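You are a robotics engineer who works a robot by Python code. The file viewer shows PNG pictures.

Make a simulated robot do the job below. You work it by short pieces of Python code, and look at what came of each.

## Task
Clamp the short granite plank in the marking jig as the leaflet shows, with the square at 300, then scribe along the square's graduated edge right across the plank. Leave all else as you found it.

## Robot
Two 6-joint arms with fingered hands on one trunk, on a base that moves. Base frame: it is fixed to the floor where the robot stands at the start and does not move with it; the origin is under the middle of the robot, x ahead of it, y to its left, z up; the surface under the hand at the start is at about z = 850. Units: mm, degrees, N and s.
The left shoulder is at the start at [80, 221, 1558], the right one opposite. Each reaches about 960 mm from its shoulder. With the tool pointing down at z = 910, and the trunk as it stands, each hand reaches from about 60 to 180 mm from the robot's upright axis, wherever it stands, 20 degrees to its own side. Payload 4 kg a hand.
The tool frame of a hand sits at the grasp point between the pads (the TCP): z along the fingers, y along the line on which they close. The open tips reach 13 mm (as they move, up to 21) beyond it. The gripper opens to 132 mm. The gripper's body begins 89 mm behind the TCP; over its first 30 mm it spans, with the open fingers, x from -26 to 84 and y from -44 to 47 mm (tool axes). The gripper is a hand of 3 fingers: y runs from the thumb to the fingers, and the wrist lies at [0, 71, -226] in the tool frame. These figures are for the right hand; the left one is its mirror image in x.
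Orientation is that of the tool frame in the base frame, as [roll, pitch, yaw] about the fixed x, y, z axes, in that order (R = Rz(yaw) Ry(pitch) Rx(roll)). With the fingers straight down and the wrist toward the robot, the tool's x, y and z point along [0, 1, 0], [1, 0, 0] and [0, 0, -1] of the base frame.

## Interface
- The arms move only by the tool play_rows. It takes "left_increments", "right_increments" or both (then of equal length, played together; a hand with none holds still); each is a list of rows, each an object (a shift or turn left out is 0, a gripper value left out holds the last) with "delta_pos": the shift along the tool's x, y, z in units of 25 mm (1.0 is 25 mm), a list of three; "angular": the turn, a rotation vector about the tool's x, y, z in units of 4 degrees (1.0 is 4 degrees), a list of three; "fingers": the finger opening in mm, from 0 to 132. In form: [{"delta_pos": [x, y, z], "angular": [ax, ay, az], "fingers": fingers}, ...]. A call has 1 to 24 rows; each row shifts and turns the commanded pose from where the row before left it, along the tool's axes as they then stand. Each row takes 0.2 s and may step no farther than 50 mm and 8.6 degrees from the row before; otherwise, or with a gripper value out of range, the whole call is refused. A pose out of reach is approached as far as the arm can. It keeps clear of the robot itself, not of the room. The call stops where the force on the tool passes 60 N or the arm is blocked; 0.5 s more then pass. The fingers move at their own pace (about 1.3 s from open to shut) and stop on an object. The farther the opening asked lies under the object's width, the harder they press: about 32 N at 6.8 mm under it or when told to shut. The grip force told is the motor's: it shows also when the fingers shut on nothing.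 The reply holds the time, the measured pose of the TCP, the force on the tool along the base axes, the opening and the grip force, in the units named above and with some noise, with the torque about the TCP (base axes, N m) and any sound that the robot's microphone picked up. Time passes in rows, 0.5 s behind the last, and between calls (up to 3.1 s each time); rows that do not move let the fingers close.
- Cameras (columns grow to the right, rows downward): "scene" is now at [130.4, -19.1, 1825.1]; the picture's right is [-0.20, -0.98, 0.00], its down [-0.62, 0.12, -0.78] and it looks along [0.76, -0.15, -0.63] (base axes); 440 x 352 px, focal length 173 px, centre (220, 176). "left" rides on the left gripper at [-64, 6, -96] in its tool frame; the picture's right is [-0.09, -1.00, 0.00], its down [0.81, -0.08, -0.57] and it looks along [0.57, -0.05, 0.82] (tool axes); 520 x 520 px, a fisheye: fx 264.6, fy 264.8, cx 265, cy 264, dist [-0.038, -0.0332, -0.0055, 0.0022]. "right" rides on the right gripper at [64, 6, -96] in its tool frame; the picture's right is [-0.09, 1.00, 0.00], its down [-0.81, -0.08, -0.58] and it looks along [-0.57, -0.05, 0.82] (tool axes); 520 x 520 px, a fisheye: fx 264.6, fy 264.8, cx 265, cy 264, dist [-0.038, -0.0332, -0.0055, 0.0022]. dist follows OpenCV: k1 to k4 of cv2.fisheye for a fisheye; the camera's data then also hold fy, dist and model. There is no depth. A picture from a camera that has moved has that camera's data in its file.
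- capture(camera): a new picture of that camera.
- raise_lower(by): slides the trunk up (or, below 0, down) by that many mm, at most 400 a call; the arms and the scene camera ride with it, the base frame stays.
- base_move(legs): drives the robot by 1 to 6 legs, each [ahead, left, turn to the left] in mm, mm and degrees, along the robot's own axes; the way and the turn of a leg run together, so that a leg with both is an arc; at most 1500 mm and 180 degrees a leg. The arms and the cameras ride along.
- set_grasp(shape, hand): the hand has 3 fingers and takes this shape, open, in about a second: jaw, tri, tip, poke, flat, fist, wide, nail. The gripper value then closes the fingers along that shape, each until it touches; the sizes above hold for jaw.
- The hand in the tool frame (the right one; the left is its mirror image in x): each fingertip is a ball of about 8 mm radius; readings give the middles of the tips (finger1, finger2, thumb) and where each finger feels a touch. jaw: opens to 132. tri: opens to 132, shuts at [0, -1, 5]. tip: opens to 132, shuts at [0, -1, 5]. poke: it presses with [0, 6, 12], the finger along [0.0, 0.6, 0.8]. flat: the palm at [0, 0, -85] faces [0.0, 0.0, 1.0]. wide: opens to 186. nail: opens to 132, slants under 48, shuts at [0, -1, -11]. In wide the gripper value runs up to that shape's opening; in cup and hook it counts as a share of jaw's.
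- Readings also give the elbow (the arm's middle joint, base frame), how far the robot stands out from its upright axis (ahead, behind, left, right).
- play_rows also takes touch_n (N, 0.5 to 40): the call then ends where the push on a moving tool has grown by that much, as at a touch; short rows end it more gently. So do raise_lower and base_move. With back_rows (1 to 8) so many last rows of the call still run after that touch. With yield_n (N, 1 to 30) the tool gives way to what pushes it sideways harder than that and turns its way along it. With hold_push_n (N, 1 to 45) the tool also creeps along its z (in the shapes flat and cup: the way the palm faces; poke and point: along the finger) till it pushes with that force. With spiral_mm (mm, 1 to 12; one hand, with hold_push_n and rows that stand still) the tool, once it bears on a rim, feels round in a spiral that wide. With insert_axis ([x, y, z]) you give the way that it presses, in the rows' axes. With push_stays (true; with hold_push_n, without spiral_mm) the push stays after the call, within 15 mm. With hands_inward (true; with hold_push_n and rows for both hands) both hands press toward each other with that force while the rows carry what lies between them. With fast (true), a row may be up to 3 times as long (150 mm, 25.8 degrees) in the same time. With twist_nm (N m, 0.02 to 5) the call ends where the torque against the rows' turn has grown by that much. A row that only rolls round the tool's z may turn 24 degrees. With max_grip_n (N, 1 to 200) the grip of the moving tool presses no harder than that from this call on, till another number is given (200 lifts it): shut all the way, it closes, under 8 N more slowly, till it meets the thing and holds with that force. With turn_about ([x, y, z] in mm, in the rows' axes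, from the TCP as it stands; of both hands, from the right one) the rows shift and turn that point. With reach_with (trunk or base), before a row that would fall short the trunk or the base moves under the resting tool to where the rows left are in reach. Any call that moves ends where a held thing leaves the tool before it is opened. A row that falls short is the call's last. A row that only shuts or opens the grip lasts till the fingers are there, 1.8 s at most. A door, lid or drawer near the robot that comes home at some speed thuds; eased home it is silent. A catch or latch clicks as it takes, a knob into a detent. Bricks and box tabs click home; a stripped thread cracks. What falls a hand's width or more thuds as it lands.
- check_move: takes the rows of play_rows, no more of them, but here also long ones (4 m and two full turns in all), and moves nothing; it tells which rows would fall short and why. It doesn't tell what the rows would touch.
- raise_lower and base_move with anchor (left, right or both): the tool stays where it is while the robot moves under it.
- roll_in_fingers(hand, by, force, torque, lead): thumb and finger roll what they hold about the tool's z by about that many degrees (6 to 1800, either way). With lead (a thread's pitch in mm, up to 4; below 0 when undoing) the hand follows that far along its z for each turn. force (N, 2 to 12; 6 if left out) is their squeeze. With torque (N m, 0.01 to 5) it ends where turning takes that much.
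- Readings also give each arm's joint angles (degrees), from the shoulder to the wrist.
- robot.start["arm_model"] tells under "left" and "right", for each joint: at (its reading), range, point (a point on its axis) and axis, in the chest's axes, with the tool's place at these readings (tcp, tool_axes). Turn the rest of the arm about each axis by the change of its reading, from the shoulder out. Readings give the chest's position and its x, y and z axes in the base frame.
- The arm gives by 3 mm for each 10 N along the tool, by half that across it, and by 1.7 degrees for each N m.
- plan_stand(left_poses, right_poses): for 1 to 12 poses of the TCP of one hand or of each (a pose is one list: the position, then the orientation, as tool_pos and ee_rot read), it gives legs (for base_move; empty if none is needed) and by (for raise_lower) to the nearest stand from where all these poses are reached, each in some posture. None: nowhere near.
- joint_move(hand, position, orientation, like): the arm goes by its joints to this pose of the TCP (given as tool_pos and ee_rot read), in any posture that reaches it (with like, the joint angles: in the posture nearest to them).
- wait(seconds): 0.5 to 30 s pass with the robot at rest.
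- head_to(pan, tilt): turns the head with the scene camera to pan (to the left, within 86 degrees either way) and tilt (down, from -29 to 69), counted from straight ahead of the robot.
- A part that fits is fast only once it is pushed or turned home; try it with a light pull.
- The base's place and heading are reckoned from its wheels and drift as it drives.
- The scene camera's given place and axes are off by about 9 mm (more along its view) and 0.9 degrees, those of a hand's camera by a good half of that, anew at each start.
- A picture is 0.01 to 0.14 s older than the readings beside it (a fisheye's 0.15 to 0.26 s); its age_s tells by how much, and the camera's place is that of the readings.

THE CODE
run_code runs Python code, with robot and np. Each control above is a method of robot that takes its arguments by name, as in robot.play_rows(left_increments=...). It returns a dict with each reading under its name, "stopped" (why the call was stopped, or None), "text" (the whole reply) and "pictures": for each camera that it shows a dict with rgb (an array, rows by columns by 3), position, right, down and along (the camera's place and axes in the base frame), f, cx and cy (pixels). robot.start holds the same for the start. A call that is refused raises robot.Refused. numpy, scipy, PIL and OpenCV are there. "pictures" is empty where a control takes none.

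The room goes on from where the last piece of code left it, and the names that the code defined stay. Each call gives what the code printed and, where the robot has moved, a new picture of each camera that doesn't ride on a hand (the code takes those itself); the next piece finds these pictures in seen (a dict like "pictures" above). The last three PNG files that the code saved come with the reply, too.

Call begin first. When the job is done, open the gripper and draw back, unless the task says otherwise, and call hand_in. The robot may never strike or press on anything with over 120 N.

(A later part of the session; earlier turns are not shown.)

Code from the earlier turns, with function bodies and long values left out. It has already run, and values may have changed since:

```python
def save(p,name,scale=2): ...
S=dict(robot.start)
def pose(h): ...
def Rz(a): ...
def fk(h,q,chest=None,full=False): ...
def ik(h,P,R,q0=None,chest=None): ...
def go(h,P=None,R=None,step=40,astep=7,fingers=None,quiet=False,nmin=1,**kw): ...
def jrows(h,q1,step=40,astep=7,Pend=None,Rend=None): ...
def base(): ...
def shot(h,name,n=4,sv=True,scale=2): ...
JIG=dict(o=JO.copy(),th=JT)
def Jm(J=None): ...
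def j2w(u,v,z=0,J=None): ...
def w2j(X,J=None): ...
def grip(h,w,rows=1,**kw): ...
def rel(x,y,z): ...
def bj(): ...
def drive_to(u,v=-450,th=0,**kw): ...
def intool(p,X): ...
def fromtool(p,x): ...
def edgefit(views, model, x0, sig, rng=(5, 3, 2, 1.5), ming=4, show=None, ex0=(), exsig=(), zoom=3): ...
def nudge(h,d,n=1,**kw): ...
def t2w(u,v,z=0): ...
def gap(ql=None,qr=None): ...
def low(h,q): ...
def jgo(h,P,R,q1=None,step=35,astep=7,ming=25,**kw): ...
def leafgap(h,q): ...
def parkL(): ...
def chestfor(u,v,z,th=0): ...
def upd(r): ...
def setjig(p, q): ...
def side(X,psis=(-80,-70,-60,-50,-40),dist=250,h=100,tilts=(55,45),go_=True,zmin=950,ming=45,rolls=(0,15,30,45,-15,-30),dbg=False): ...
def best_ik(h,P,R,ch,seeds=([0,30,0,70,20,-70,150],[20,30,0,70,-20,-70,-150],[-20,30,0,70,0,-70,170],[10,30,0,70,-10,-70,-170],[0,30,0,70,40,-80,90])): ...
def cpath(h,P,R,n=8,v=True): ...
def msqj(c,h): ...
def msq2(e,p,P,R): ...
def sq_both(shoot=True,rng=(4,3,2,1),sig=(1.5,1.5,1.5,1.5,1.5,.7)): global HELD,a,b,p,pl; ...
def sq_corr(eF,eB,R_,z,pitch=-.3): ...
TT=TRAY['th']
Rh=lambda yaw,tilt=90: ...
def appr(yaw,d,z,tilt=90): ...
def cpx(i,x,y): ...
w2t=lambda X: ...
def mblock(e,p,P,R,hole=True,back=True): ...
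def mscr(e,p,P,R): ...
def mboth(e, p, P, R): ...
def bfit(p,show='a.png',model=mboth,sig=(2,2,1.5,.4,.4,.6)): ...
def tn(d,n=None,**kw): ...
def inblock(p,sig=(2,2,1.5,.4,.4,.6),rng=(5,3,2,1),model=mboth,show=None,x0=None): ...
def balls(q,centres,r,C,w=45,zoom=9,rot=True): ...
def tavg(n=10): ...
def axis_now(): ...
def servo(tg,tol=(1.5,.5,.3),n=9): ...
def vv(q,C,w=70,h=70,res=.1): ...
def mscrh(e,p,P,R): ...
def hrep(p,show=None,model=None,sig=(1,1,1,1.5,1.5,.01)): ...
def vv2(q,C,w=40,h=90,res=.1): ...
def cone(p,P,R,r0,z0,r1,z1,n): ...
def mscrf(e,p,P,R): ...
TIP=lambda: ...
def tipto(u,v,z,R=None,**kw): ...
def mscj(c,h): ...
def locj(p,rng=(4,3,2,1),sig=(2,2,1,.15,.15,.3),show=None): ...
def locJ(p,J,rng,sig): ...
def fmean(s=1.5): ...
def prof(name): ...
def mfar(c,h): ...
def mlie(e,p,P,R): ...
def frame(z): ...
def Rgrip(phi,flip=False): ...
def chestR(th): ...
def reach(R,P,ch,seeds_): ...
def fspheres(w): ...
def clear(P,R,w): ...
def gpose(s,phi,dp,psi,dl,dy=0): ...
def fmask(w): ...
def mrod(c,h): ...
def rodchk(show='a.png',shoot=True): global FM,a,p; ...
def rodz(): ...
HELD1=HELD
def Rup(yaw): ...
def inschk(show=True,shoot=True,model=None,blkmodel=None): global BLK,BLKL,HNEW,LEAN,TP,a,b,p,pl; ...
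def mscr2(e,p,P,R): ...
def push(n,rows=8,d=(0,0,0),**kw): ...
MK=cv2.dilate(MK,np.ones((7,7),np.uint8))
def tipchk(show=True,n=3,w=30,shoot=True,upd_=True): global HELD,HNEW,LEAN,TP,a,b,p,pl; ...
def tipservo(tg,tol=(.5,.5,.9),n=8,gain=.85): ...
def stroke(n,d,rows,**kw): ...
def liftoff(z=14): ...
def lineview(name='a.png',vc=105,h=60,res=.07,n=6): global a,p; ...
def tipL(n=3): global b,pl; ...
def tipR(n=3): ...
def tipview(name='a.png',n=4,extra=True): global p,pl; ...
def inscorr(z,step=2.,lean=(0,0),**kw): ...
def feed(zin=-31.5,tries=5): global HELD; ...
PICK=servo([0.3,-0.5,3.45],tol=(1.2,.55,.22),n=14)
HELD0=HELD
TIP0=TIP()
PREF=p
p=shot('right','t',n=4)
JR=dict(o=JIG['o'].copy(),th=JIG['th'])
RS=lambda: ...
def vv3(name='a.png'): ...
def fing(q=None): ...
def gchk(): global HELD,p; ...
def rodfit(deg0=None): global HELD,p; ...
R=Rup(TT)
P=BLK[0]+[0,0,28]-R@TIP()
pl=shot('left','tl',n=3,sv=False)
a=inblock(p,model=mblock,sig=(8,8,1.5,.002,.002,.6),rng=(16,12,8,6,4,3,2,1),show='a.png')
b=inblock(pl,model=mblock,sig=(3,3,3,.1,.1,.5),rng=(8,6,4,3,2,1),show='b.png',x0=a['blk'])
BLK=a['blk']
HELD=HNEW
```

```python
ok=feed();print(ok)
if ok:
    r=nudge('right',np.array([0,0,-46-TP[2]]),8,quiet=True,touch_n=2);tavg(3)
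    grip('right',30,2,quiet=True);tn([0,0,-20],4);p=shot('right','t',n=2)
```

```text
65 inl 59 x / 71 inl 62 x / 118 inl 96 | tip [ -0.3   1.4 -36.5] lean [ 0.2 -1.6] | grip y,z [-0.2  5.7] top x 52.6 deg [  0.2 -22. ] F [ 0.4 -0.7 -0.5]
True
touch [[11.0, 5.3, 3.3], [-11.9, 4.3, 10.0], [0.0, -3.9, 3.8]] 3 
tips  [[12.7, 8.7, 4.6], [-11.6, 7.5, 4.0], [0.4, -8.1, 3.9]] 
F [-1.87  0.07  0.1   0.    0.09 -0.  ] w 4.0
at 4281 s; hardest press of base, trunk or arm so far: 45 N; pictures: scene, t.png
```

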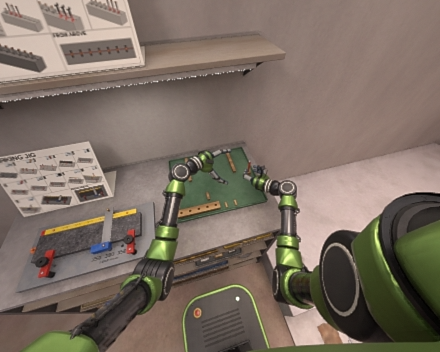

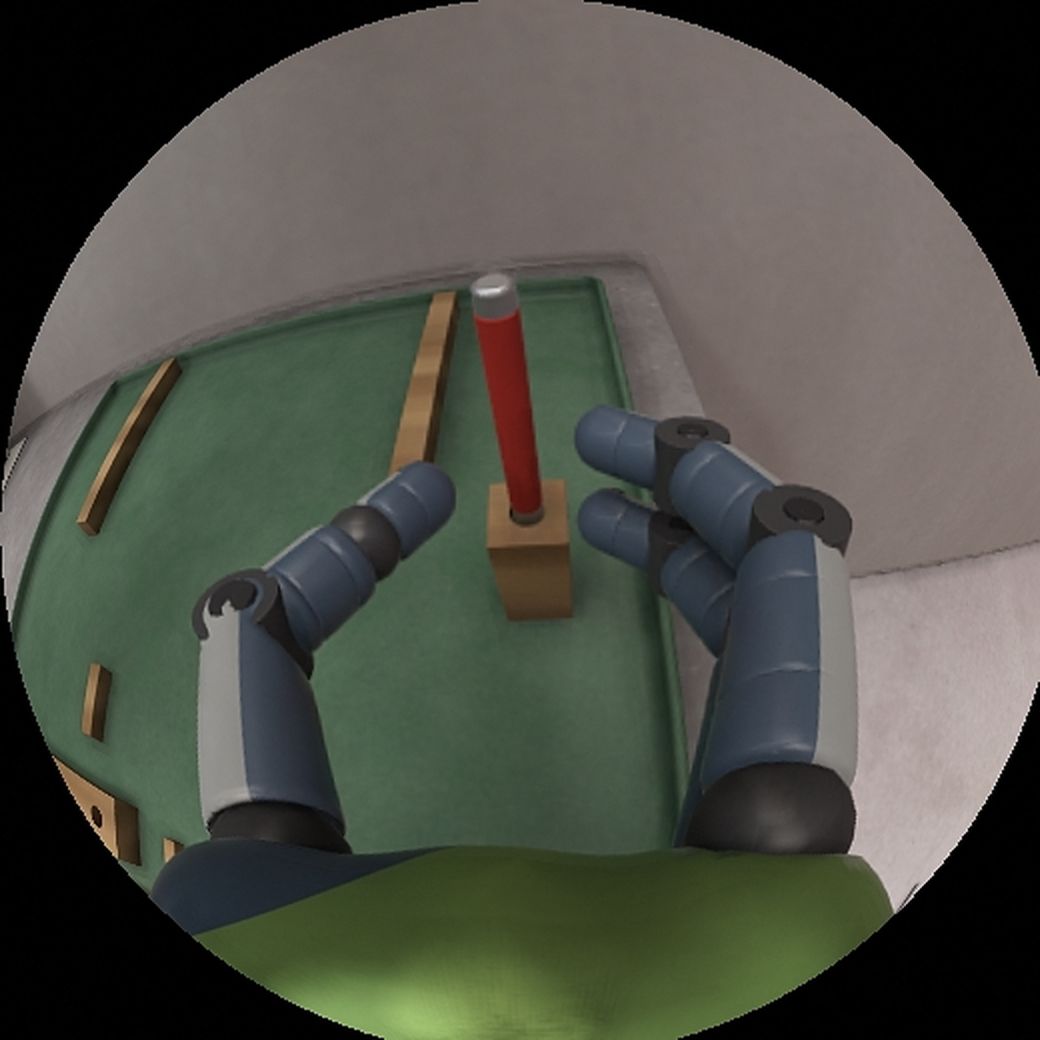

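```python
def RU(lean=15,beta=6,yaw=-90): return Rh(JIG['th']+yaw,90-beta)@Rz(-lean)
print((Jm().T@RU()).round(2))
sd=([0,0,0,90,90,50,0],[0,0,0,90,-90,-50,170],[0,0,0,90,-90,-50,-170],[-20,0,0,90,100,70,-30])
for bu,bv,bz in ((-300,-520,1400),(-300,-580,1400),(-220,-520,1400),(-370,-520,1400),(-300,-520,1450)):
    for v in (125,14):
        for lean in (15,-15):
            R=RU(lean);print(bu,bv,bz,v,lean,best_ik('right',j2w(18,v,36.6)-R@TIP0,R,chestfor(bu,bv,bz),sd))
BOX2=dict(plank=((-283,15.8,16),(137,125.2,39)),stock=((-50,-14.5,23),(18,14,50)),pf=((-4,-4,36),(4,4,56)),pb=((-4,164,36),(4,172,56)),knobL=((-232,-28,0),(-192,12,72)),strapL=((-226,-50,30),(-198,45,48)),knobR=((84,-28,0),(123,12,72)))
def clear2(P,R):
    c,r=fspheres(5);c=np.vstack([c,[[-36,0,-115],[-36,0,-145]]]);r=np.r_[r,18,18];W=P+c@R.T
    return {k:round(float((np.linalg.norm(np.maximum(np.maximum(np.array(lo)-W,W-np.array(hi)),0),axis=1)-r).min())) for k,(lo,hi) in BOX2.items()}
for v in (125,70,40,12):
    for lean in (15,-15):
        R=Jm().T@RU(lean);print(v,lean,clear2(np.array([18,v,33.])-R@TIP0,R))
```

```text
[[ 0.1   0.03  0.99]
 [ 0.26 -0.97  0.  ]
 [ 0.96  0.26 -0.1 ]]
-300 -520 1400 125 15 [[-13, 24, 0, 65, 105, 64, -14], [-13, 24, 0, 65, -75, -64, 166]]
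-300 -520 1400 125 -15 [[-14, 18, 0, 68, 83, 67, 22], [-14, 18, 0, 68, -97, -67, -158]]
-300 -520 1400 14 15 [[-16, 6, 0, 90, 108, 69, -20], [-16, 6, 0, 90, -72, -69, 160]]
-300 -520 1400 14 -15 [[-18, 0, 0, 90, 85, 70, 16], [-18, 0, 0, 90, -95, -70, -163]]
-300 -580 1400 125 15 [[-11, 37, 0, 43, 101, 61, -4]]
-300 -580 1400 125 -15 [[-13, 30, 0, 49, 80, 66, 30], [-13, 30, 0, 49, -100, -66, -150]]
-300 -580 1400 14 15 [[-14, 15, 0, 78, 107, 66, -17], [-14, 15, 0, 78, -73, -66, 163]]
-300 -580 1400 14 -15 [[-16, 9, 0, 79, 84, 68, 19], [-16, 9, 0, 79, -96, -68, -161]]
-220 -520 1400 125 15 [[-21, 29, 0, 57, 104, 71, -8], [-21, 29, 0, 57, -76, -71, 172]]
-220 -520 1400 125 -15 [[-23, 23, 0, 60, 83, 75, 24], [-23, 23, 0, 60, -97, -75, -156]]
-220 -520 1400 14 15 [[-26, 10, 0, 84, 106, 78, -16], [-26, 10, 0, 84, -74, -78, 164]]
-220 -520 1400 14 -15 [[-29, 5, 0, 84, 85, 81, 16], [-29, 5, 0, 84, -95, -81, -164]]
-370 -520 1400 125 15 [[-5, 22, 0, 68, 107, 57, -17], [-5, 22, 0, 68, -73, -57, 163]]
-370 -520 1400 125 -15 [[-6, 16, 0, 71, 82, 58, 22], [-6, 15, 0, 71, -98, -58, -158]]
-370 -520 1400 14 15 [[-6, 4, 0, 93, 110, 60, -24], [-6, 4, 0, 93, -70, -60, 156]]
-370 -520 1400 14 -15 [[-8, -2, 0, 93, 85, 60, 17], [-8, -2, 0, 93, -95, -60, -163]]
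-300 -520 1450 125 15 [[-13, 26, 0, 53, 100, 62, -3]]
-300 -520 1450 125 -15 [[-14, 20, 0, 55, 79, 68, 33], [-14, 20, 0, 55, -101, -68, -147]]
-300 -520 1450 14 15 [[-16, 7, 0, 81, 104, 67, -11], [-16, 6, 0, 81, -76, -67, 169]]
-300 -520 1450 14 -15 [[-18, 2, 0, 80, 82, 71, 26], [-18, 2, 0, 80, -98, -71, -154]]
125 15 {'plank': 31, 'stock': 96, 'pf': 103, 'pb': 37, 'knobL': 44, 'strapL': 50, 'knobR': 120}
125 -15 {'plank': 17, 'stock': 55, 'pf': 63, 'pb': 60, 'knobL': -10, 'strapL': 8, 'knobR': 93}
70 15 {'plank': 30, 'stock': 60, 'pf': 61, 'pb': 47, 'knobL': 22, 'strapL': 45, 'knobR': 82}
70 -15 {'plank': 25, 'stock': 30, 'pf': 27, 'pb': 89, 'knobL': -16, 'strapL': 8, 'knobR': 59}
40 15 {'plank': 30, 'stock': 49, 'pf': 46, 'pb': 67, 'knobL': 21, 'strapL': 45, 'knobR': 64}
40 -15 {'plank': 29, 'stock': 31, 'pf': 25, 'pb': 112, 'knobL': -10, 'strapL': 8, 'knobR': 52}
12 15 {'plank': 30, 'stock': 41, 'pf': 41, 'pb': 90, 'knobL': 22, 'strapL': 45, 'knobR': 55}
12 -15 {'plank': 32, 'stock': 35, 'pf': 35, 'pb': 136, 'knobL': 7, 'strapL': 14, 'knobR': 52}
at 4281 s; hardest press of base, trunk or arm so far: 45 N; pictures: none, as the robot has not moved
```

```python
def regrip(fmax=28):
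    global p,a,BLK,HELD,HELD0,TIP0,PREF,PICK
    R=Rh(TT,90);go('right',BLK[0]+[0,0,26]-R@[0,0,24],R,step=6,astep=2,quiet=True,touch_n=3)
    p=shot('right','t',n=3,sv=False);a=inblock(p);BLK=a['blk'];ax=intool(a,[0,0,26]);print(a['nfeat'],ax)
    tn(ax-np.array([0.3,-.5,4.5]),touch_n=3);grip('right',20,1,quiet=True)
    PICK=servo([0.3,-0.5,3.4],tol=(1.2,.55,.2),n=20)
    grip('right',0,3,max_grip_n=6,quiet=True);tavg(5)
    p=shot('right','t',n=3,sv=False);HELD=(np.array([55.4,0,3.]),HELD1[1]);hrep(p);HELD=(HELD[0]+[0,0,.5],HELD[1])
    for f in (12,fmax):
        grip('right',0,3,max_grip_n=f,quiet=True);tavg(5);inschk(show=False,model=mscrh);HELD=HNEW
regrip()
```

```text
fit n 149 inl 131 x [-0.39 -1.54 -0.84  0.04  0.08 -0.35] [-0.94 -0.52 22.8 ]
[ 0.6  -1.23  5.69]
[ 0.61 -0.39  3.34]
touch [[11.9, 6.1, 4.8], [-11.1, 4.7, 4.8], [0.1, -3.9, 3.9]] 5 
tips  [[13.2, 12.6, 5.0], [-12.2, 10.6, 4.6], [-0.1, -10.4, 3.6]] 
F [-0.32 -0.2   0.5   0.   -0.02 -0.  ] w 6.5
top [55.73  1.51  2.75] at grip [0.   0.22 3.28] lean y,z deg [ 1.32 -0.54]
touch [[12.2, 6.1, 4.9], [-11.0, 5.0, 4.8], [-0.2, -4.3, 4.1]] 5 
tips  [[12.5, 10.9, 4.1], [-12.2, 10.6, 4.6], [-0.5, -10.8, 3.9]] 
F [-0.16  0.12 -0.42  0.   -0.01 -0.  ] w 5.0
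69 inl 64 x / 63 inl 52 x / 108 inl 101 | tip [ -0.   -0.8 -52.4] lean [0.7 0.5] | grip y,z [0.5 3.6] top x 55.6 deg [ 1.5 -0.2] F [0.6 0.3 0.7]
touch [[12.0, 5.8, 3.8], [-11.0, 5.9, 4.9], [-0.3, -4.2, 4.1]] 5 
tips  [[12.5, 10.9, 4.1], [-12.2, 10.6, 4.6], [-0.4, -8.2, 3.4]] 
F [ 0.72  0.5  -0.08  0.01 -0.03  0.01] w 5.5
68 inl 59 x / 60 inl 48 x / 107 inl 97 | tip [ -0.3  -0.6 -52.2] lean [1.1 0.1] | grip y,z [0.9 3.2] top x 55.5 deg [ 1.9 -0.5] F [0.  0.6 0.3]
at 4310 s; hardest press of base, trunk or arm so far: 45 N; pictures: scene
```

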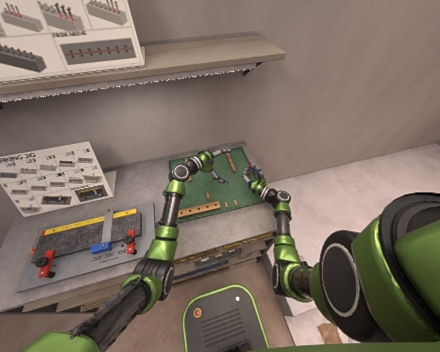

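```python
r=nudge('right',np.array([0,0,-2.]),4,quiet=True);r=push(8,12);print(S['right_force']);tavg(3)
r=nudge('right',np.array([0,0,25.]),10,quiet=True);r=nudge('right',np.array([0,0,60.]),12,quiet=True,touch_n=4);print(r['stopped'])
inschk(show=False);HELD=HNEW;inschk(show=False);HELD=HNEW;tavg(5);HELD0=HELD;TIP0=TIP();print(TIP0);PREF=p
parkL()
r=nudge('right',np.array([0,0,50.]),4,quiet=True)
P=rel(600,-230,873+200);R=Rh(base()[2],84)
assert cpath('right',P,R,v=False);go('right',P,R,step=12,astep=3,quiet=True)
drive_to(382,-540);drive_to(-230,-545);print(bj());p=shot('right','t',n=3)
```

```text
[-0.6, 0.9, 8.4]
touch [[11.6, 5.6, 3.9], [-11.2, 4.8, 5.0], [-0.1, -3.8, 3.6]] 3 
tips  [[12.5, 10.9, 4.1], [-12.3, 9.4, 5.1], [0.6, -10.0, 3.5]] 
F [ 0.    0.03  8.43 -0.03 -0.03  0.  ] w 5.3
None
71 inl 71 x / 70 inl 64 x / 168 inl 168 | tip [-1.5 -0.  28.6] lean [0.9 0.5] | grip y,z [0.5 3.3] top x 55.5 deg [ 1.8 -0.1] F [ 0.1 -0.9 -0.8]
71 inl 70 x / 71 inl 61 x / 173 inl 165 | tip [-3.  -1.2 28.5] lean [1.6 1.4] | grip y,z [0.  3.3] top x 55.5 deg [2.5 0.7] F [-0.   0.1 -0.3]
touch [[12.1, 6.0, 4.2], [-11.1, 5.0, 4.1], [0.1, -5.2, 3.9]] 5 
tips  [[12.5, 10.9, 4.1], [-11.7, 10.1, 4.0], [0.3, -9.9, 4.3]] 
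F [ 0.22  0.18 -0.3   0.   -0.01  0.  ] w 5.4
[-78.04  -3.42   2.32]
park low 976 leaf 163
base [ -76.9 -146.3   -8.2] stop None
base [ 10.7 428.2  -9. ] stop None
(array([-198.27, -539.12]), np.float64(-0.30450937850756077))
at 4348 s; hardest press of base, trunk or arm so far: 45 N; pictures: scene, t.png
```

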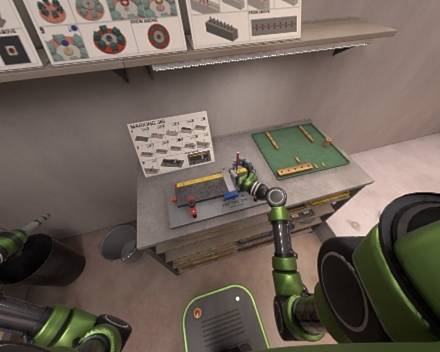

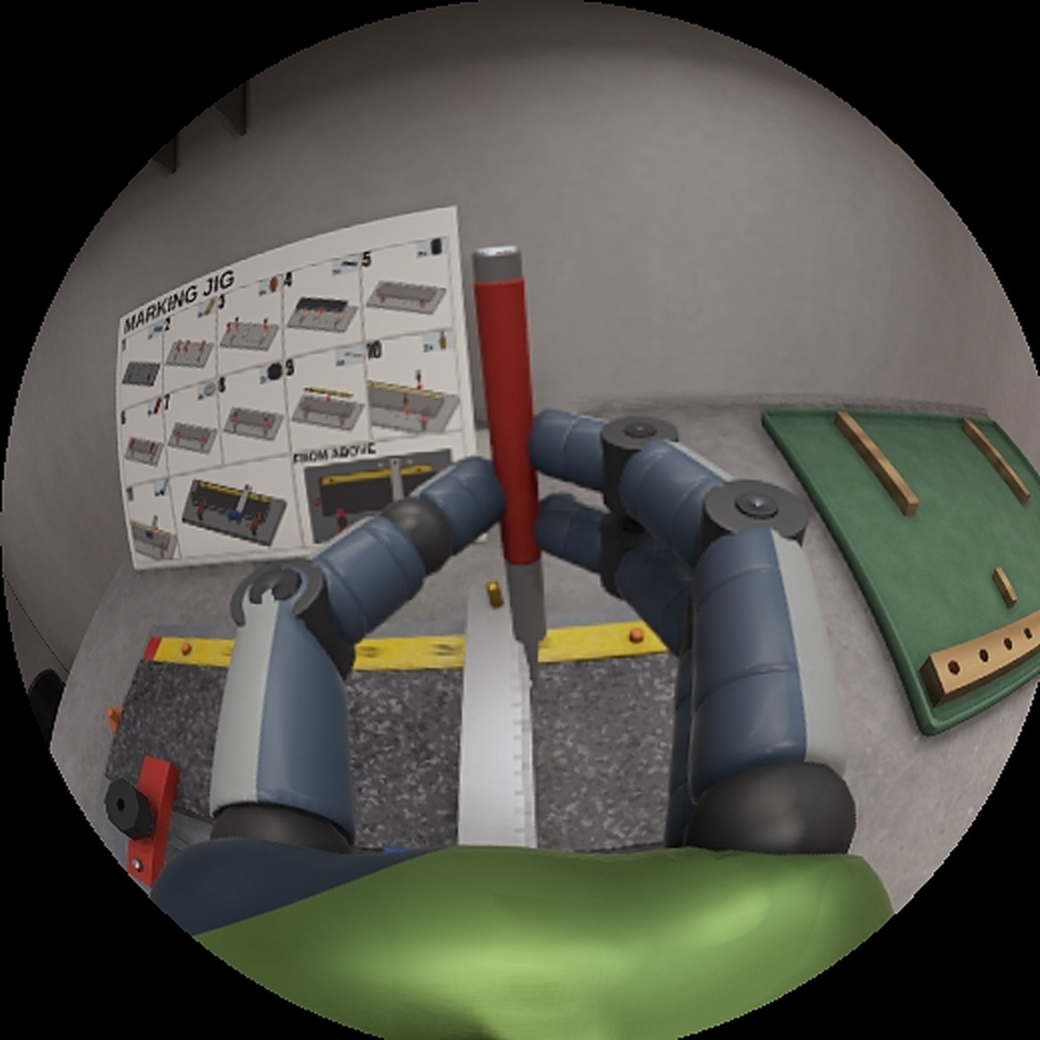

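```python
import inspect
upd(robot.wait(seconds=.5));print(base(),w2j(np.r_[base()[:2],0]),S['right_joint angles'],w2j(pose('right')[0]))
p=shot('right','t',n=4,sv=False)
a=locj(p,rng=(12,9,6,4,3,2,1),sig=(8,8,1.5,.002,.002,1),show='b.png');print(JIG);setjig(p,a);print(JIG)
JR=dict(o=JIG['o'].copy(),th=JIG['th'])
rodfit(0)
save(p,'a.png',2)
sc=robot.capture(camera='scene')['pictures']['scene'];save(sc,'c.png',3)
```

```text
[ 10.7 428.2  -9. ] [-198.27 -539.12 -873.2 ] [15.2, -10.9, 0.0, 119.8, 72.3, -58.9, 29.2] [ 32.94  56.49 201.4 ]
{'o': array([513.64, 150.7 , 873.2 ]), 'th': np.float64(-8.69549062149244)}
{'o': array([514.14, 145.6 , 870.49]), 'th': np.float64(-8.410633475362872)}
  inl 95 grip [0.4 2.7] top x 55.7 deg [ 1.6 -0.5] tip [ 26.3  50.2 126.2] touch [[12.5, 6.5, 4.6], [-11.0, 5.0, 5.4], [0.0, -3.5, 3.4]] F [-1.  -0.3 -0.7] T [-0.    0.02  0.  ]
at 4352 s; hardest press of base, trunk or arm so far: 45 N; pictures: scene, b.png, a.png, c.png
```

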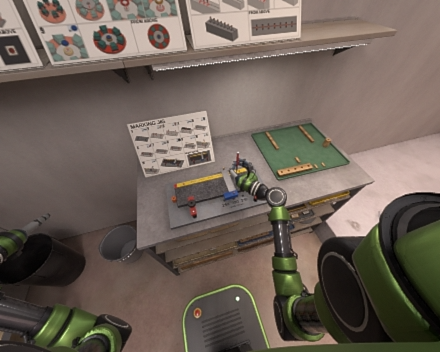

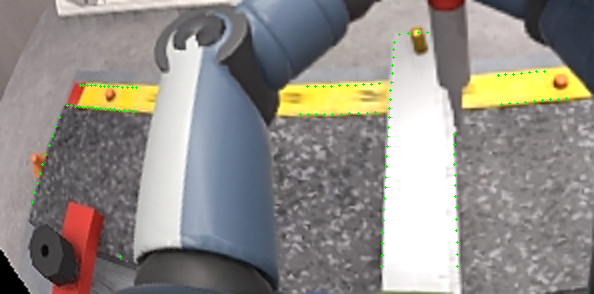

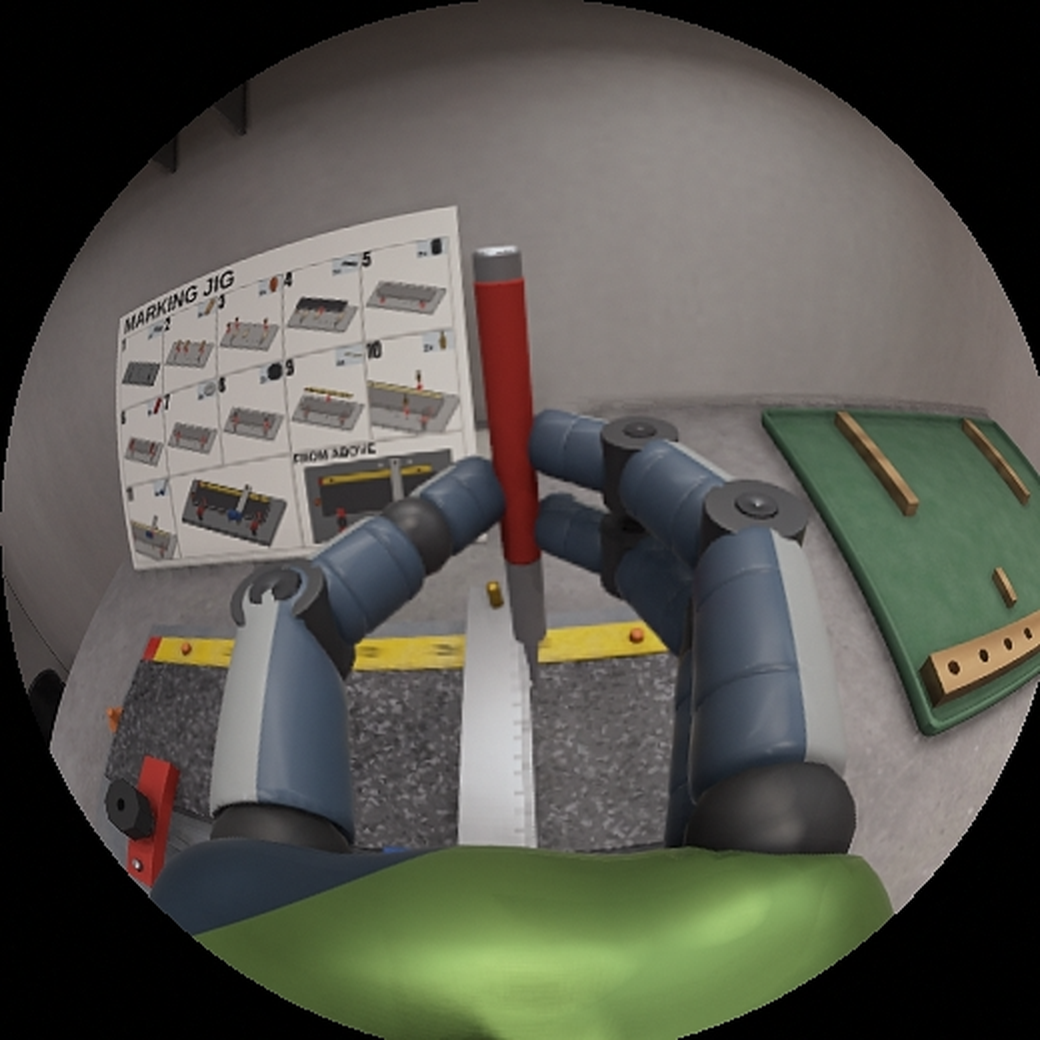

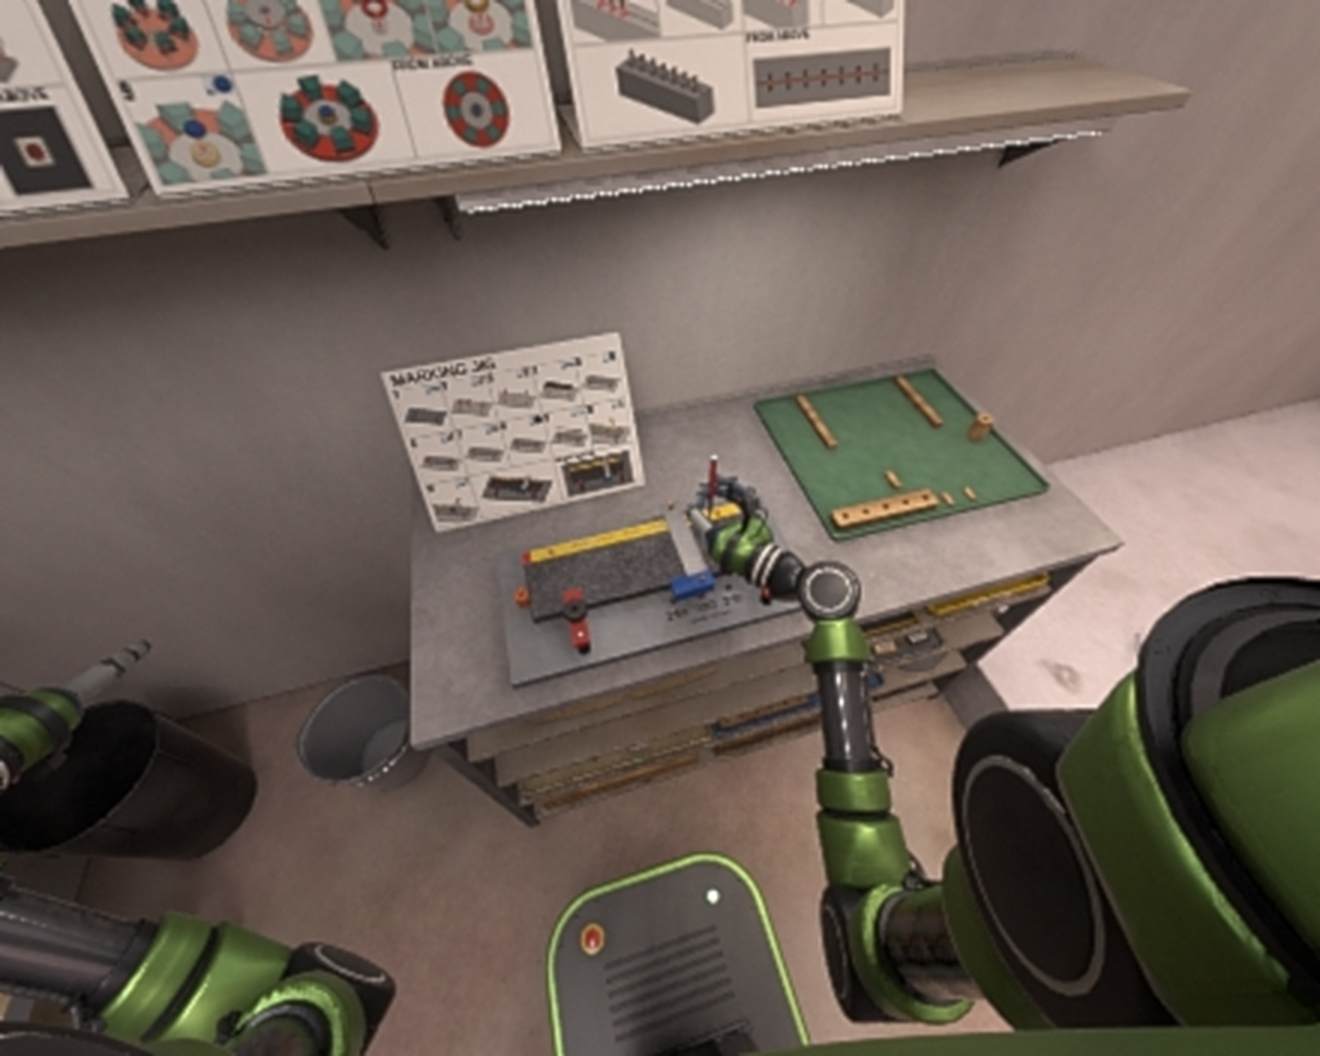

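```python
JIG['o'][2]=JR['o'][2]=873.2
nudge('right',[0,0,40],4,quiet=True)
r=drive_to(-280,-500);print(r['stopped'],w2j(np.r_[base()[:2],0]),base())
R=RU();P=j2w(22,90,140)-R@TIP()
q1,e=ik('right',P,R,[-15,20,0,70,105,67,-15]);print(q1.round(),e)
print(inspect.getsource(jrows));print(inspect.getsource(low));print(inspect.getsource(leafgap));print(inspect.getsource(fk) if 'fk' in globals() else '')
```

```text
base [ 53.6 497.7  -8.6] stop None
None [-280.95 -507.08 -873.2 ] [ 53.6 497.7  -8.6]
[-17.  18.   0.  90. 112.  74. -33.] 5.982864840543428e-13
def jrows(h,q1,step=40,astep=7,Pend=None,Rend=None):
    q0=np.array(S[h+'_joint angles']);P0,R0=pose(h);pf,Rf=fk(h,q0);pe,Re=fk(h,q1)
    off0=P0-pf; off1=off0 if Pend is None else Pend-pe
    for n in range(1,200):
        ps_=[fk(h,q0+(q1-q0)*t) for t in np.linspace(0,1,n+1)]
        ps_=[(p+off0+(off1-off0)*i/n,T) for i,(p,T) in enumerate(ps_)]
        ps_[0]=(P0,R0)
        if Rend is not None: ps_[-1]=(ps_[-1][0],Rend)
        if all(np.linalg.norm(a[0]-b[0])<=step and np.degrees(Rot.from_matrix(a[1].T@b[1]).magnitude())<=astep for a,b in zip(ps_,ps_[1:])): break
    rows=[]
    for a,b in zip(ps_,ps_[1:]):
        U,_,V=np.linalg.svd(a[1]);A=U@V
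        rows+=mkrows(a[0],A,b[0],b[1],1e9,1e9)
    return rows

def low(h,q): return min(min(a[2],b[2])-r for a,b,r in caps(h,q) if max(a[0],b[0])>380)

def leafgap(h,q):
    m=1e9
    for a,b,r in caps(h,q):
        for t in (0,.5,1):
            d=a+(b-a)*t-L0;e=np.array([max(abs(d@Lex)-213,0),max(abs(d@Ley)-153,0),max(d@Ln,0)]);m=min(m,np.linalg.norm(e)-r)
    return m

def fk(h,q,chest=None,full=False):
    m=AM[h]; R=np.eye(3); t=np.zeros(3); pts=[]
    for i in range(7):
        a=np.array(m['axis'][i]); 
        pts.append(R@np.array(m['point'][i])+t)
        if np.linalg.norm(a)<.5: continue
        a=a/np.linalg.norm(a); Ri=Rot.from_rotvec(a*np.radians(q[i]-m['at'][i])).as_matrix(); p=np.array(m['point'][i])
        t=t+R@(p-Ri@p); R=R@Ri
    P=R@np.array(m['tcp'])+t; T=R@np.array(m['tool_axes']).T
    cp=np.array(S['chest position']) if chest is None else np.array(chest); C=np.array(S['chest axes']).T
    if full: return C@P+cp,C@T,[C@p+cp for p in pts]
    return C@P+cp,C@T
at 4355 s; hardest press of base, trunk or arm so far: 45 N; pictures: scene
```

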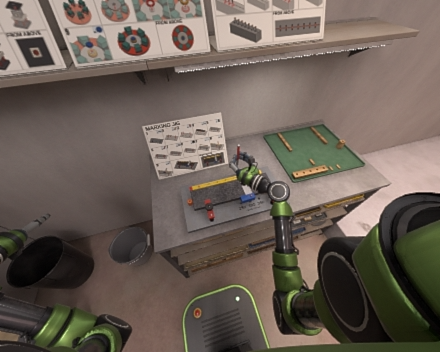

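```python
q0=np.array(S['right_joint angles'])
for t in np.linspace(0,1,11):
    q=q0+(q1-q0)*t;Pq,Rq=fk('right',q);tip=w2j(Pq+Rq@TIP());print(round(t,1),q.round(),'tcp',w2j(Pq).round(),'tip',tip.round(),'axis',(Jm().T@Rq[:,0]).round(2),'low',round(low('right',q)-873),'leaf',round(leafgap('right',q)),'gap',round(gap(qr=q)))
for v in (122,90,50,12):
    Pv=j2w(19,v,36)-R@TIP();q,e=ik('right',Pv,R,q1);print(v,q.round(),round(e,1),clear2(w2j(Pv),Jm().T@R),'low',round(low('right',q)-873),'leaf',round(leafgap('right',q)),'gap',round(gap(qr=q)))
print(Jm().T@R)
```

```text
0.0 [ 15.  -9.   0. 125.  68. -61.  37.] tcp [-43.  87. 243.] tip [-45.  83. 165.] axis [0.   0.1  0.99] low 206 leaf 257 gap 312
0.1 [ 12.  -6.   0. 122.  73. -48.  30.] tcp [-30. 117. 281.] tip [-35. 126. 204.] axis [ 0.05 -0.08  1.  ] low 114 leaf 253 gap 312
0.2 [  9.  -4.   0. 118.  77. -34.  23.] tcp [-10. 138. 310.] tip [-17. 158. 235.] axis [ 0.08 -0.22  0.97] low 112 leaf 253 gap 312
0.3 [  6.  -1.   0. 115.  82. -21.  16.] tcp [ 12. 152. 328.] tip [  5. 180. 256.] axis [ 0.08 -0.32  0.94] low 112 leaf 255 gap 312
0.4 [  2.   2.   0. 111.  86.  -7.   9.] tcp [ 34. 160. 334.] tip [ 29. 193. 263.] axis [ 0.07 -0.38  0.92] low 113 leaf 255 gap 312
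0.5 [ -1.   5.   0. 108.  90.   6.   2.] tcp [ 52. 163. 327.] tip [ 50. 196. 257.] axis [ 0.04 -0.39  0.92] low 114 leaf 241 gap 312
0.6 [ -4.   7.   0. 104.  95.  20.  -5.] tcp [ 64. 161. 312.] tip [ 65. 191. 240.] axis [ 0.02 -0.34  0.94] low 117 leaf 227 gap 312
0.7 [ -7.  10.   0. 101.  99.  33. -12.] tcp [ 68. 155. 289.] tip [ 70. 178. 215.] axis [ 0.01 -0.25  0.97] low 120 leaf 212 gap 312
0.8 [-10.  13.   0.  97. 103.  47. -19.] tcp [ 63. 144. 263.] tip [ 65. 156. 186.] axis [ 0.02 -0.12  0.99] low 124 leaf 199 gap 311
0.9 [-14.  16.   0.  94. 108.  60. -26.] tcp [ 49. 128. 238.] tip [ 48. 126. 160.] axis [0.05 0.06 1.  ] low 128 leaf 188 gap 310
1.0 [-17.  18.   0.  90. 112.  74. -33.] tcp [ 27. 108. 216.] tip [ 22.  90. 140.] axis [0.1  0.26 0.96] low 134 leaf 184 gap 309
122 [-16.  23.   0.  66. 105.  67. -13.] 0.0 {'plank': 32, 'stock': 94, 'pf': 100, 'pb': 39, 'knobL': 43, 'strapL': 51, 'knobR': 117} low 75 leaf 103 gap 308
90 [-17.  17.   0.  75. 106.  68. -16.] 0.0 {'plank': 32, 'stock': 72, 'pf': 75, 'pb': 41, 'knobL': 28, 'strapL': 48, 'knobR': 94} low 75 leaf 130 gap 309
50 [-19.  11.   0.  83. 107.  70. -18.] 0.0 {'plank': 32, 'stock': 53, 'pf': 52, 'pb': 61, 'knobL': 24, 'strapL': 48, 'knobR': 68} low 75 leaf 164 gap 310
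12 [-20.   5.   0.  90. 107.  72. -19.] 0.0 {'plank': 32, 'stock': 42, 'pf': 43, 'pb': 92, 'knobL': 24, 'strapL': 48, 'knobR': 55} low 75 leaf 197 gap 311
[[ 0.1   0.03  0.99]
 [ 0.26 -0.97 -0.  ]
 [ 0.96  0.26 -0.1 ]]
at 4355 s; hardest press of base, trunk or arm so far: 45 N; pictures: none, as the robot has not moved
```

```python
jgo('right',P,R,q1,step=25,astep=5)
p=shot('right','t',n=3,sv=True)
print(w2j(pose('right')[0]),S['right_joint angles'])
rodfit(0)
```

```text
right t 4362.3 pos [619.2, 105.4, 1090.0] rot [111.5, -74.0, -29.0] F [0.2, 0.2, 0.1] T [-0.03, 0.04, 0.01] w 5.6 gf 28.1 q [-17, 18, 0, 92, 112, 74, -33] 
[ 24.56 109.94 216.83] [-17.1, 17.6, 0.0, 92.1, 111.8, 73.9, -33.4]
  inl 84 grip [0.4 2.6] top x 56.0 deg [ 1.5 -1. ] tip [ 20.9  91.4 141.4] touch [[12.3, 6.3, 4.5], [-11.1, 4.6, 4.6], [-0.7, -4.2, 3.9]] F [ 0.5  0.4 -0.4] T [-0.01 -0.01  0.  ]
at 4365 s; hardest press of base, trunk or arm so far: 45 N; pictures: scene, t.png
```

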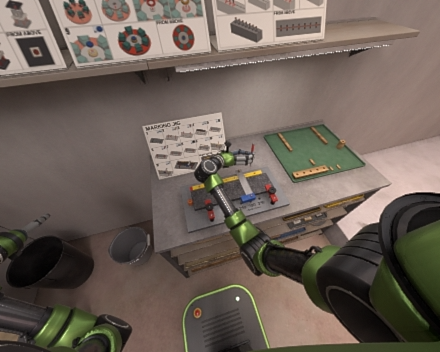

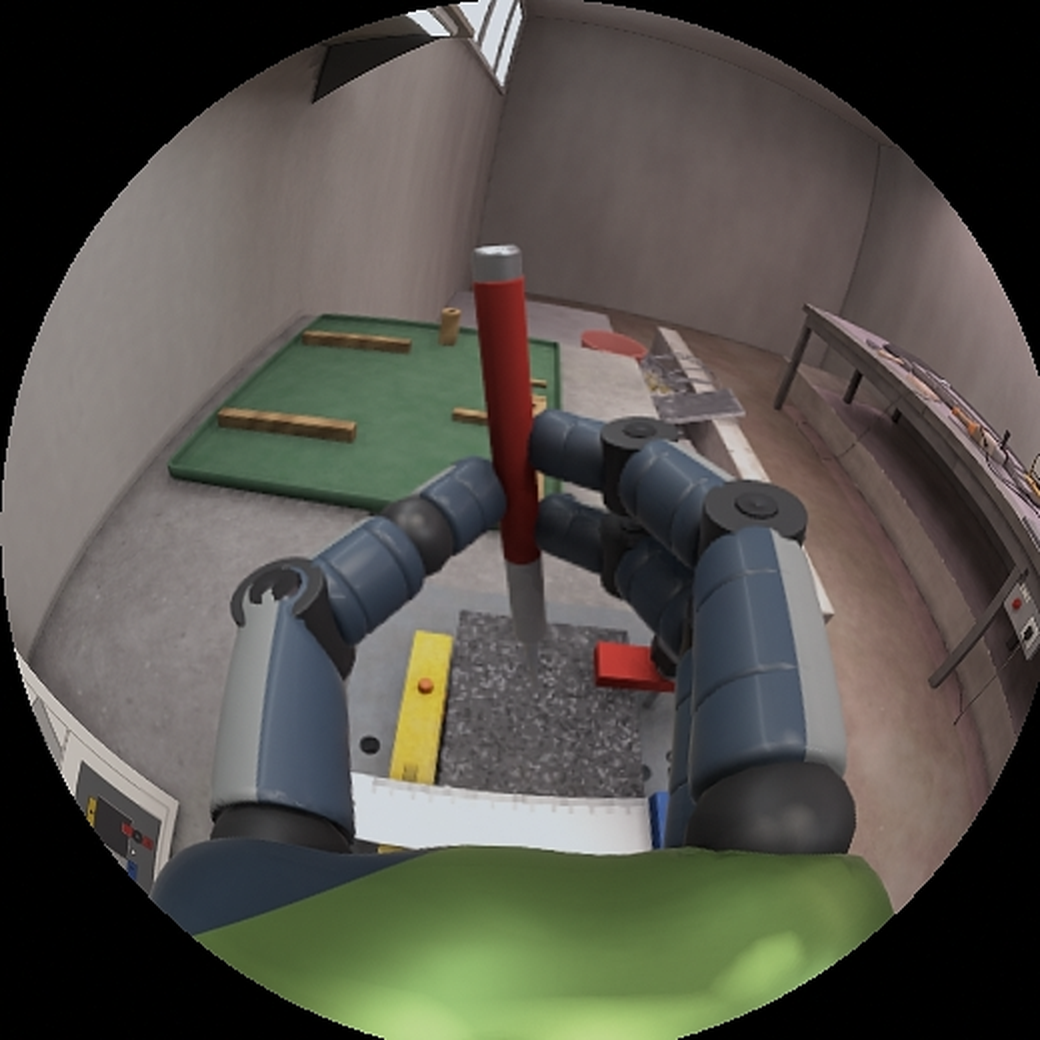

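```python
tipto(24,100,72,R=RU(),step=8)
p=shot('right','t',n=4,sv=True)
J=dict(o=JR['o'].copy(),th=JR['th'])
a=locj(p,rng=(12,9,6,4,3,2,1),sig=(6,6,1.,.002,.002,1),show='b.png');setjig(p,a);print(JIG,Jm().T@(JIG['o']-J['o']),a['nfeat'])
JR=dict(o=JIG['o'].copy(),th=JIG['th'])
rodfit(0)
```

```text
{'o': array([511.45, 140.59, 867.58]), 'th': np.float64(-8.313299593776307)} [ 5.34 -1.94 -5.62] 54 inl 51
  inl 84 grip [0.4 2.6] top x 56.0 deg [ 1.6 -1. ] tip [ 19.  101.3  79.7] touch [[12.2, 6.1, 4.5], [-11.3, 5.0, 3.9], [-0.1, -3.9, 4.1]] F [ 0.1 -0.6 -0.8] T [ 0.02  0.03 -0.02]
at 4370 s; hardest press of base, trunk or arm so far: 45 N; pictures: scene, t.png, b.png
```

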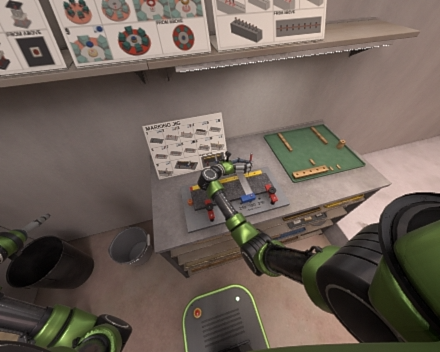

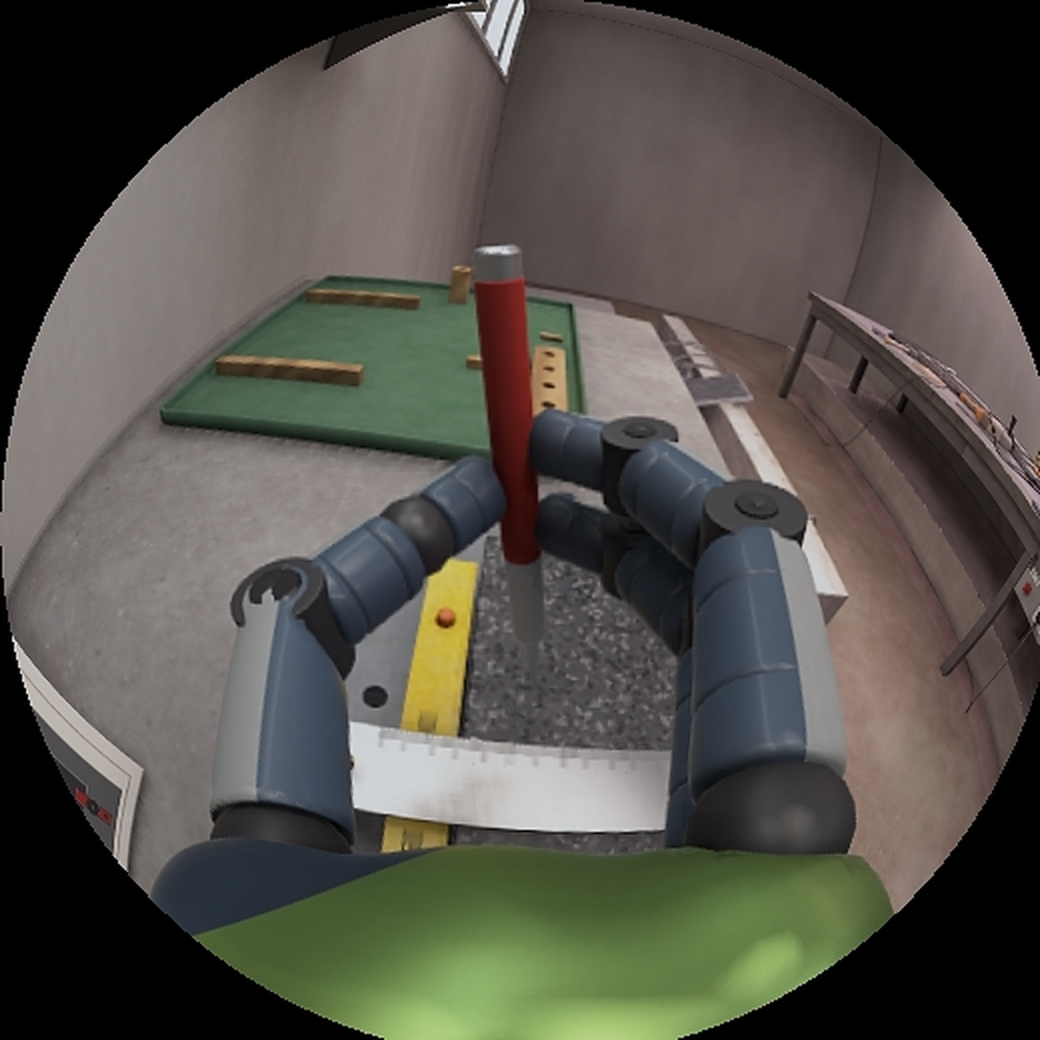

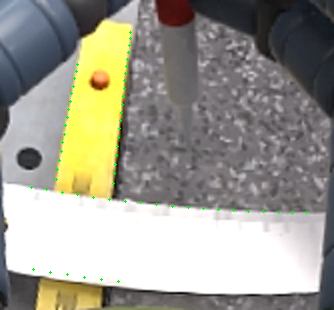

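```python
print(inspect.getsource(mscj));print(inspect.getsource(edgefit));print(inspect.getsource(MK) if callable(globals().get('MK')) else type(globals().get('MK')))
JIG['o']=JIG['o']+Jm()@np.array([-3.3,1.2,5.6]);JR=dict(o=JIG['o'].copy(),th=JIG['th'])
tipto(25,118,54,R=RU(),step=5)
p=shot('right','t',n=5,sv=True)
```

```text
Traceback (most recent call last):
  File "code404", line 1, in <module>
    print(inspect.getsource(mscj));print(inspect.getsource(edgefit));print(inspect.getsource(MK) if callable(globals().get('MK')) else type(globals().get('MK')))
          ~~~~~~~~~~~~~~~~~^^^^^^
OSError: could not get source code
at 4370 s; hardest press of base, trunk or arm so far: 45 N; pictures: none, as the robot has not moved
```

```python
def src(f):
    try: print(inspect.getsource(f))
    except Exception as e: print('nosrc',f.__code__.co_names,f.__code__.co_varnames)
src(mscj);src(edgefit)
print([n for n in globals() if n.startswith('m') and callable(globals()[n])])
JIG['o']=JIG['o']+Jm()@np.array([-3.3,1.2,5.6]);JR=dict(o=JIG['o'].copy(),th=JIG['th'])
tipto(25,118,54,R=RU(),step=5)
p=shot('right','t',n=5,sv=True)
```

```text
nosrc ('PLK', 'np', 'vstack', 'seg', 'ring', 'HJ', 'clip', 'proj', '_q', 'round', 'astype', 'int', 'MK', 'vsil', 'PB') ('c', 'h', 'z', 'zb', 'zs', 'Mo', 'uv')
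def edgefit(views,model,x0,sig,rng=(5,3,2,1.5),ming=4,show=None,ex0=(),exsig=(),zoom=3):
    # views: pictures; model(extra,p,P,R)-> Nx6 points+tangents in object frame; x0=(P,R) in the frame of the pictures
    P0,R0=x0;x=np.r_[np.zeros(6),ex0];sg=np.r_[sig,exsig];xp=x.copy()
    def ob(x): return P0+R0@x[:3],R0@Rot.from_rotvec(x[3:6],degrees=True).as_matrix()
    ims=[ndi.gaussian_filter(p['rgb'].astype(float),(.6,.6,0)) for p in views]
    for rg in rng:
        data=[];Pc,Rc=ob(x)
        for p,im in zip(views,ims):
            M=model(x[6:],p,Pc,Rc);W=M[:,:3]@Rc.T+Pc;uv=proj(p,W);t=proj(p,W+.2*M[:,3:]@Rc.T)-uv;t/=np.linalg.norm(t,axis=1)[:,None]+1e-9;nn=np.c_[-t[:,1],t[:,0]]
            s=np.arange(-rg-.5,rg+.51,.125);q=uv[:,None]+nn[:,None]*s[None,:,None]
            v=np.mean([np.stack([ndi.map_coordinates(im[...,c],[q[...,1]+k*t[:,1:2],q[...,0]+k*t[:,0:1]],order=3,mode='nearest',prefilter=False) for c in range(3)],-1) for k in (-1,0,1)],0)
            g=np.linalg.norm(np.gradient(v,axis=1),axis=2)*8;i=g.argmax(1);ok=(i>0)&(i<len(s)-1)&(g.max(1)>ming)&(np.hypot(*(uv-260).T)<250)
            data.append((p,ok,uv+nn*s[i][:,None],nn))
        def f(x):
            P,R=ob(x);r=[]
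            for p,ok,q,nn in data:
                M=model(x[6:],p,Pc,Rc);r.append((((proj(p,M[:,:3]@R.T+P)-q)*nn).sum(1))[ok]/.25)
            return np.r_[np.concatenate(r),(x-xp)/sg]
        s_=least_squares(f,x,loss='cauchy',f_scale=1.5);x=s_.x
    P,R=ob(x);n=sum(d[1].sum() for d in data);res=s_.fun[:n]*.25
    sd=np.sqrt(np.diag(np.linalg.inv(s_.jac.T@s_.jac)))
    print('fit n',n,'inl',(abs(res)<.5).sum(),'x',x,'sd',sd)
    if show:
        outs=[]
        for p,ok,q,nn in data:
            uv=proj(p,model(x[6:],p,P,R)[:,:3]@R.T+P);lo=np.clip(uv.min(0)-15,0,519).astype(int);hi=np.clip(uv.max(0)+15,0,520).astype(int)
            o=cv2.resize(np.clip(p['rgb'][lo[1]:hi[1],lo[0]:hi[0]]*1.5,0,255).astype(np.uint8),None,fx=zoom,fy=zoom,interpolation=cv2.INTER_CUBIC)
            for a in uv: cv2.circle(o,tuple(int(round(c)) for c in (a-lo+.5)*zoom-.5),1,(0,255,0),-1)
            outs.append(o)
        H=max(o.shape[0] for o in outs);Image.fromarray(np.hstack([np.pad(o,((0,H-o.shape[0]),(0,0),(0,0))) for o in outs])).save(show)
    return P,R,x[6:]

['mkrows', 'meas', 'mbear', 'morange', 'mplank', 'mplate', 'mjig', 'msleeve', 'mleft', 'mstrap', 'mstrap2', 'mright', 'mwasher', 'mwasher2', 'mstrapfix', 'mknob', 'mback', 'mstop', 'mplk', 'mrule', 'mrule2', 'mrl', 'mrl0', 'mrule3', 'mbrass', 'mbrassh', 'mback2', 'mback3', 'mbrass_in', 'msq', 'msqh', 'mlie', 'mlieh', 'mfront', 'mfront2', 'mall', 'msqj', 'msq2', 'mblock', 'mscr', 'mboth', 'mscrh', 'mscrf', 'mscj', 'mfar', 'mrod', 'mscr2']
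at 4374 s; hardest press of base, trunk or arm so far: 45 N; pictures: scene, t.png
```

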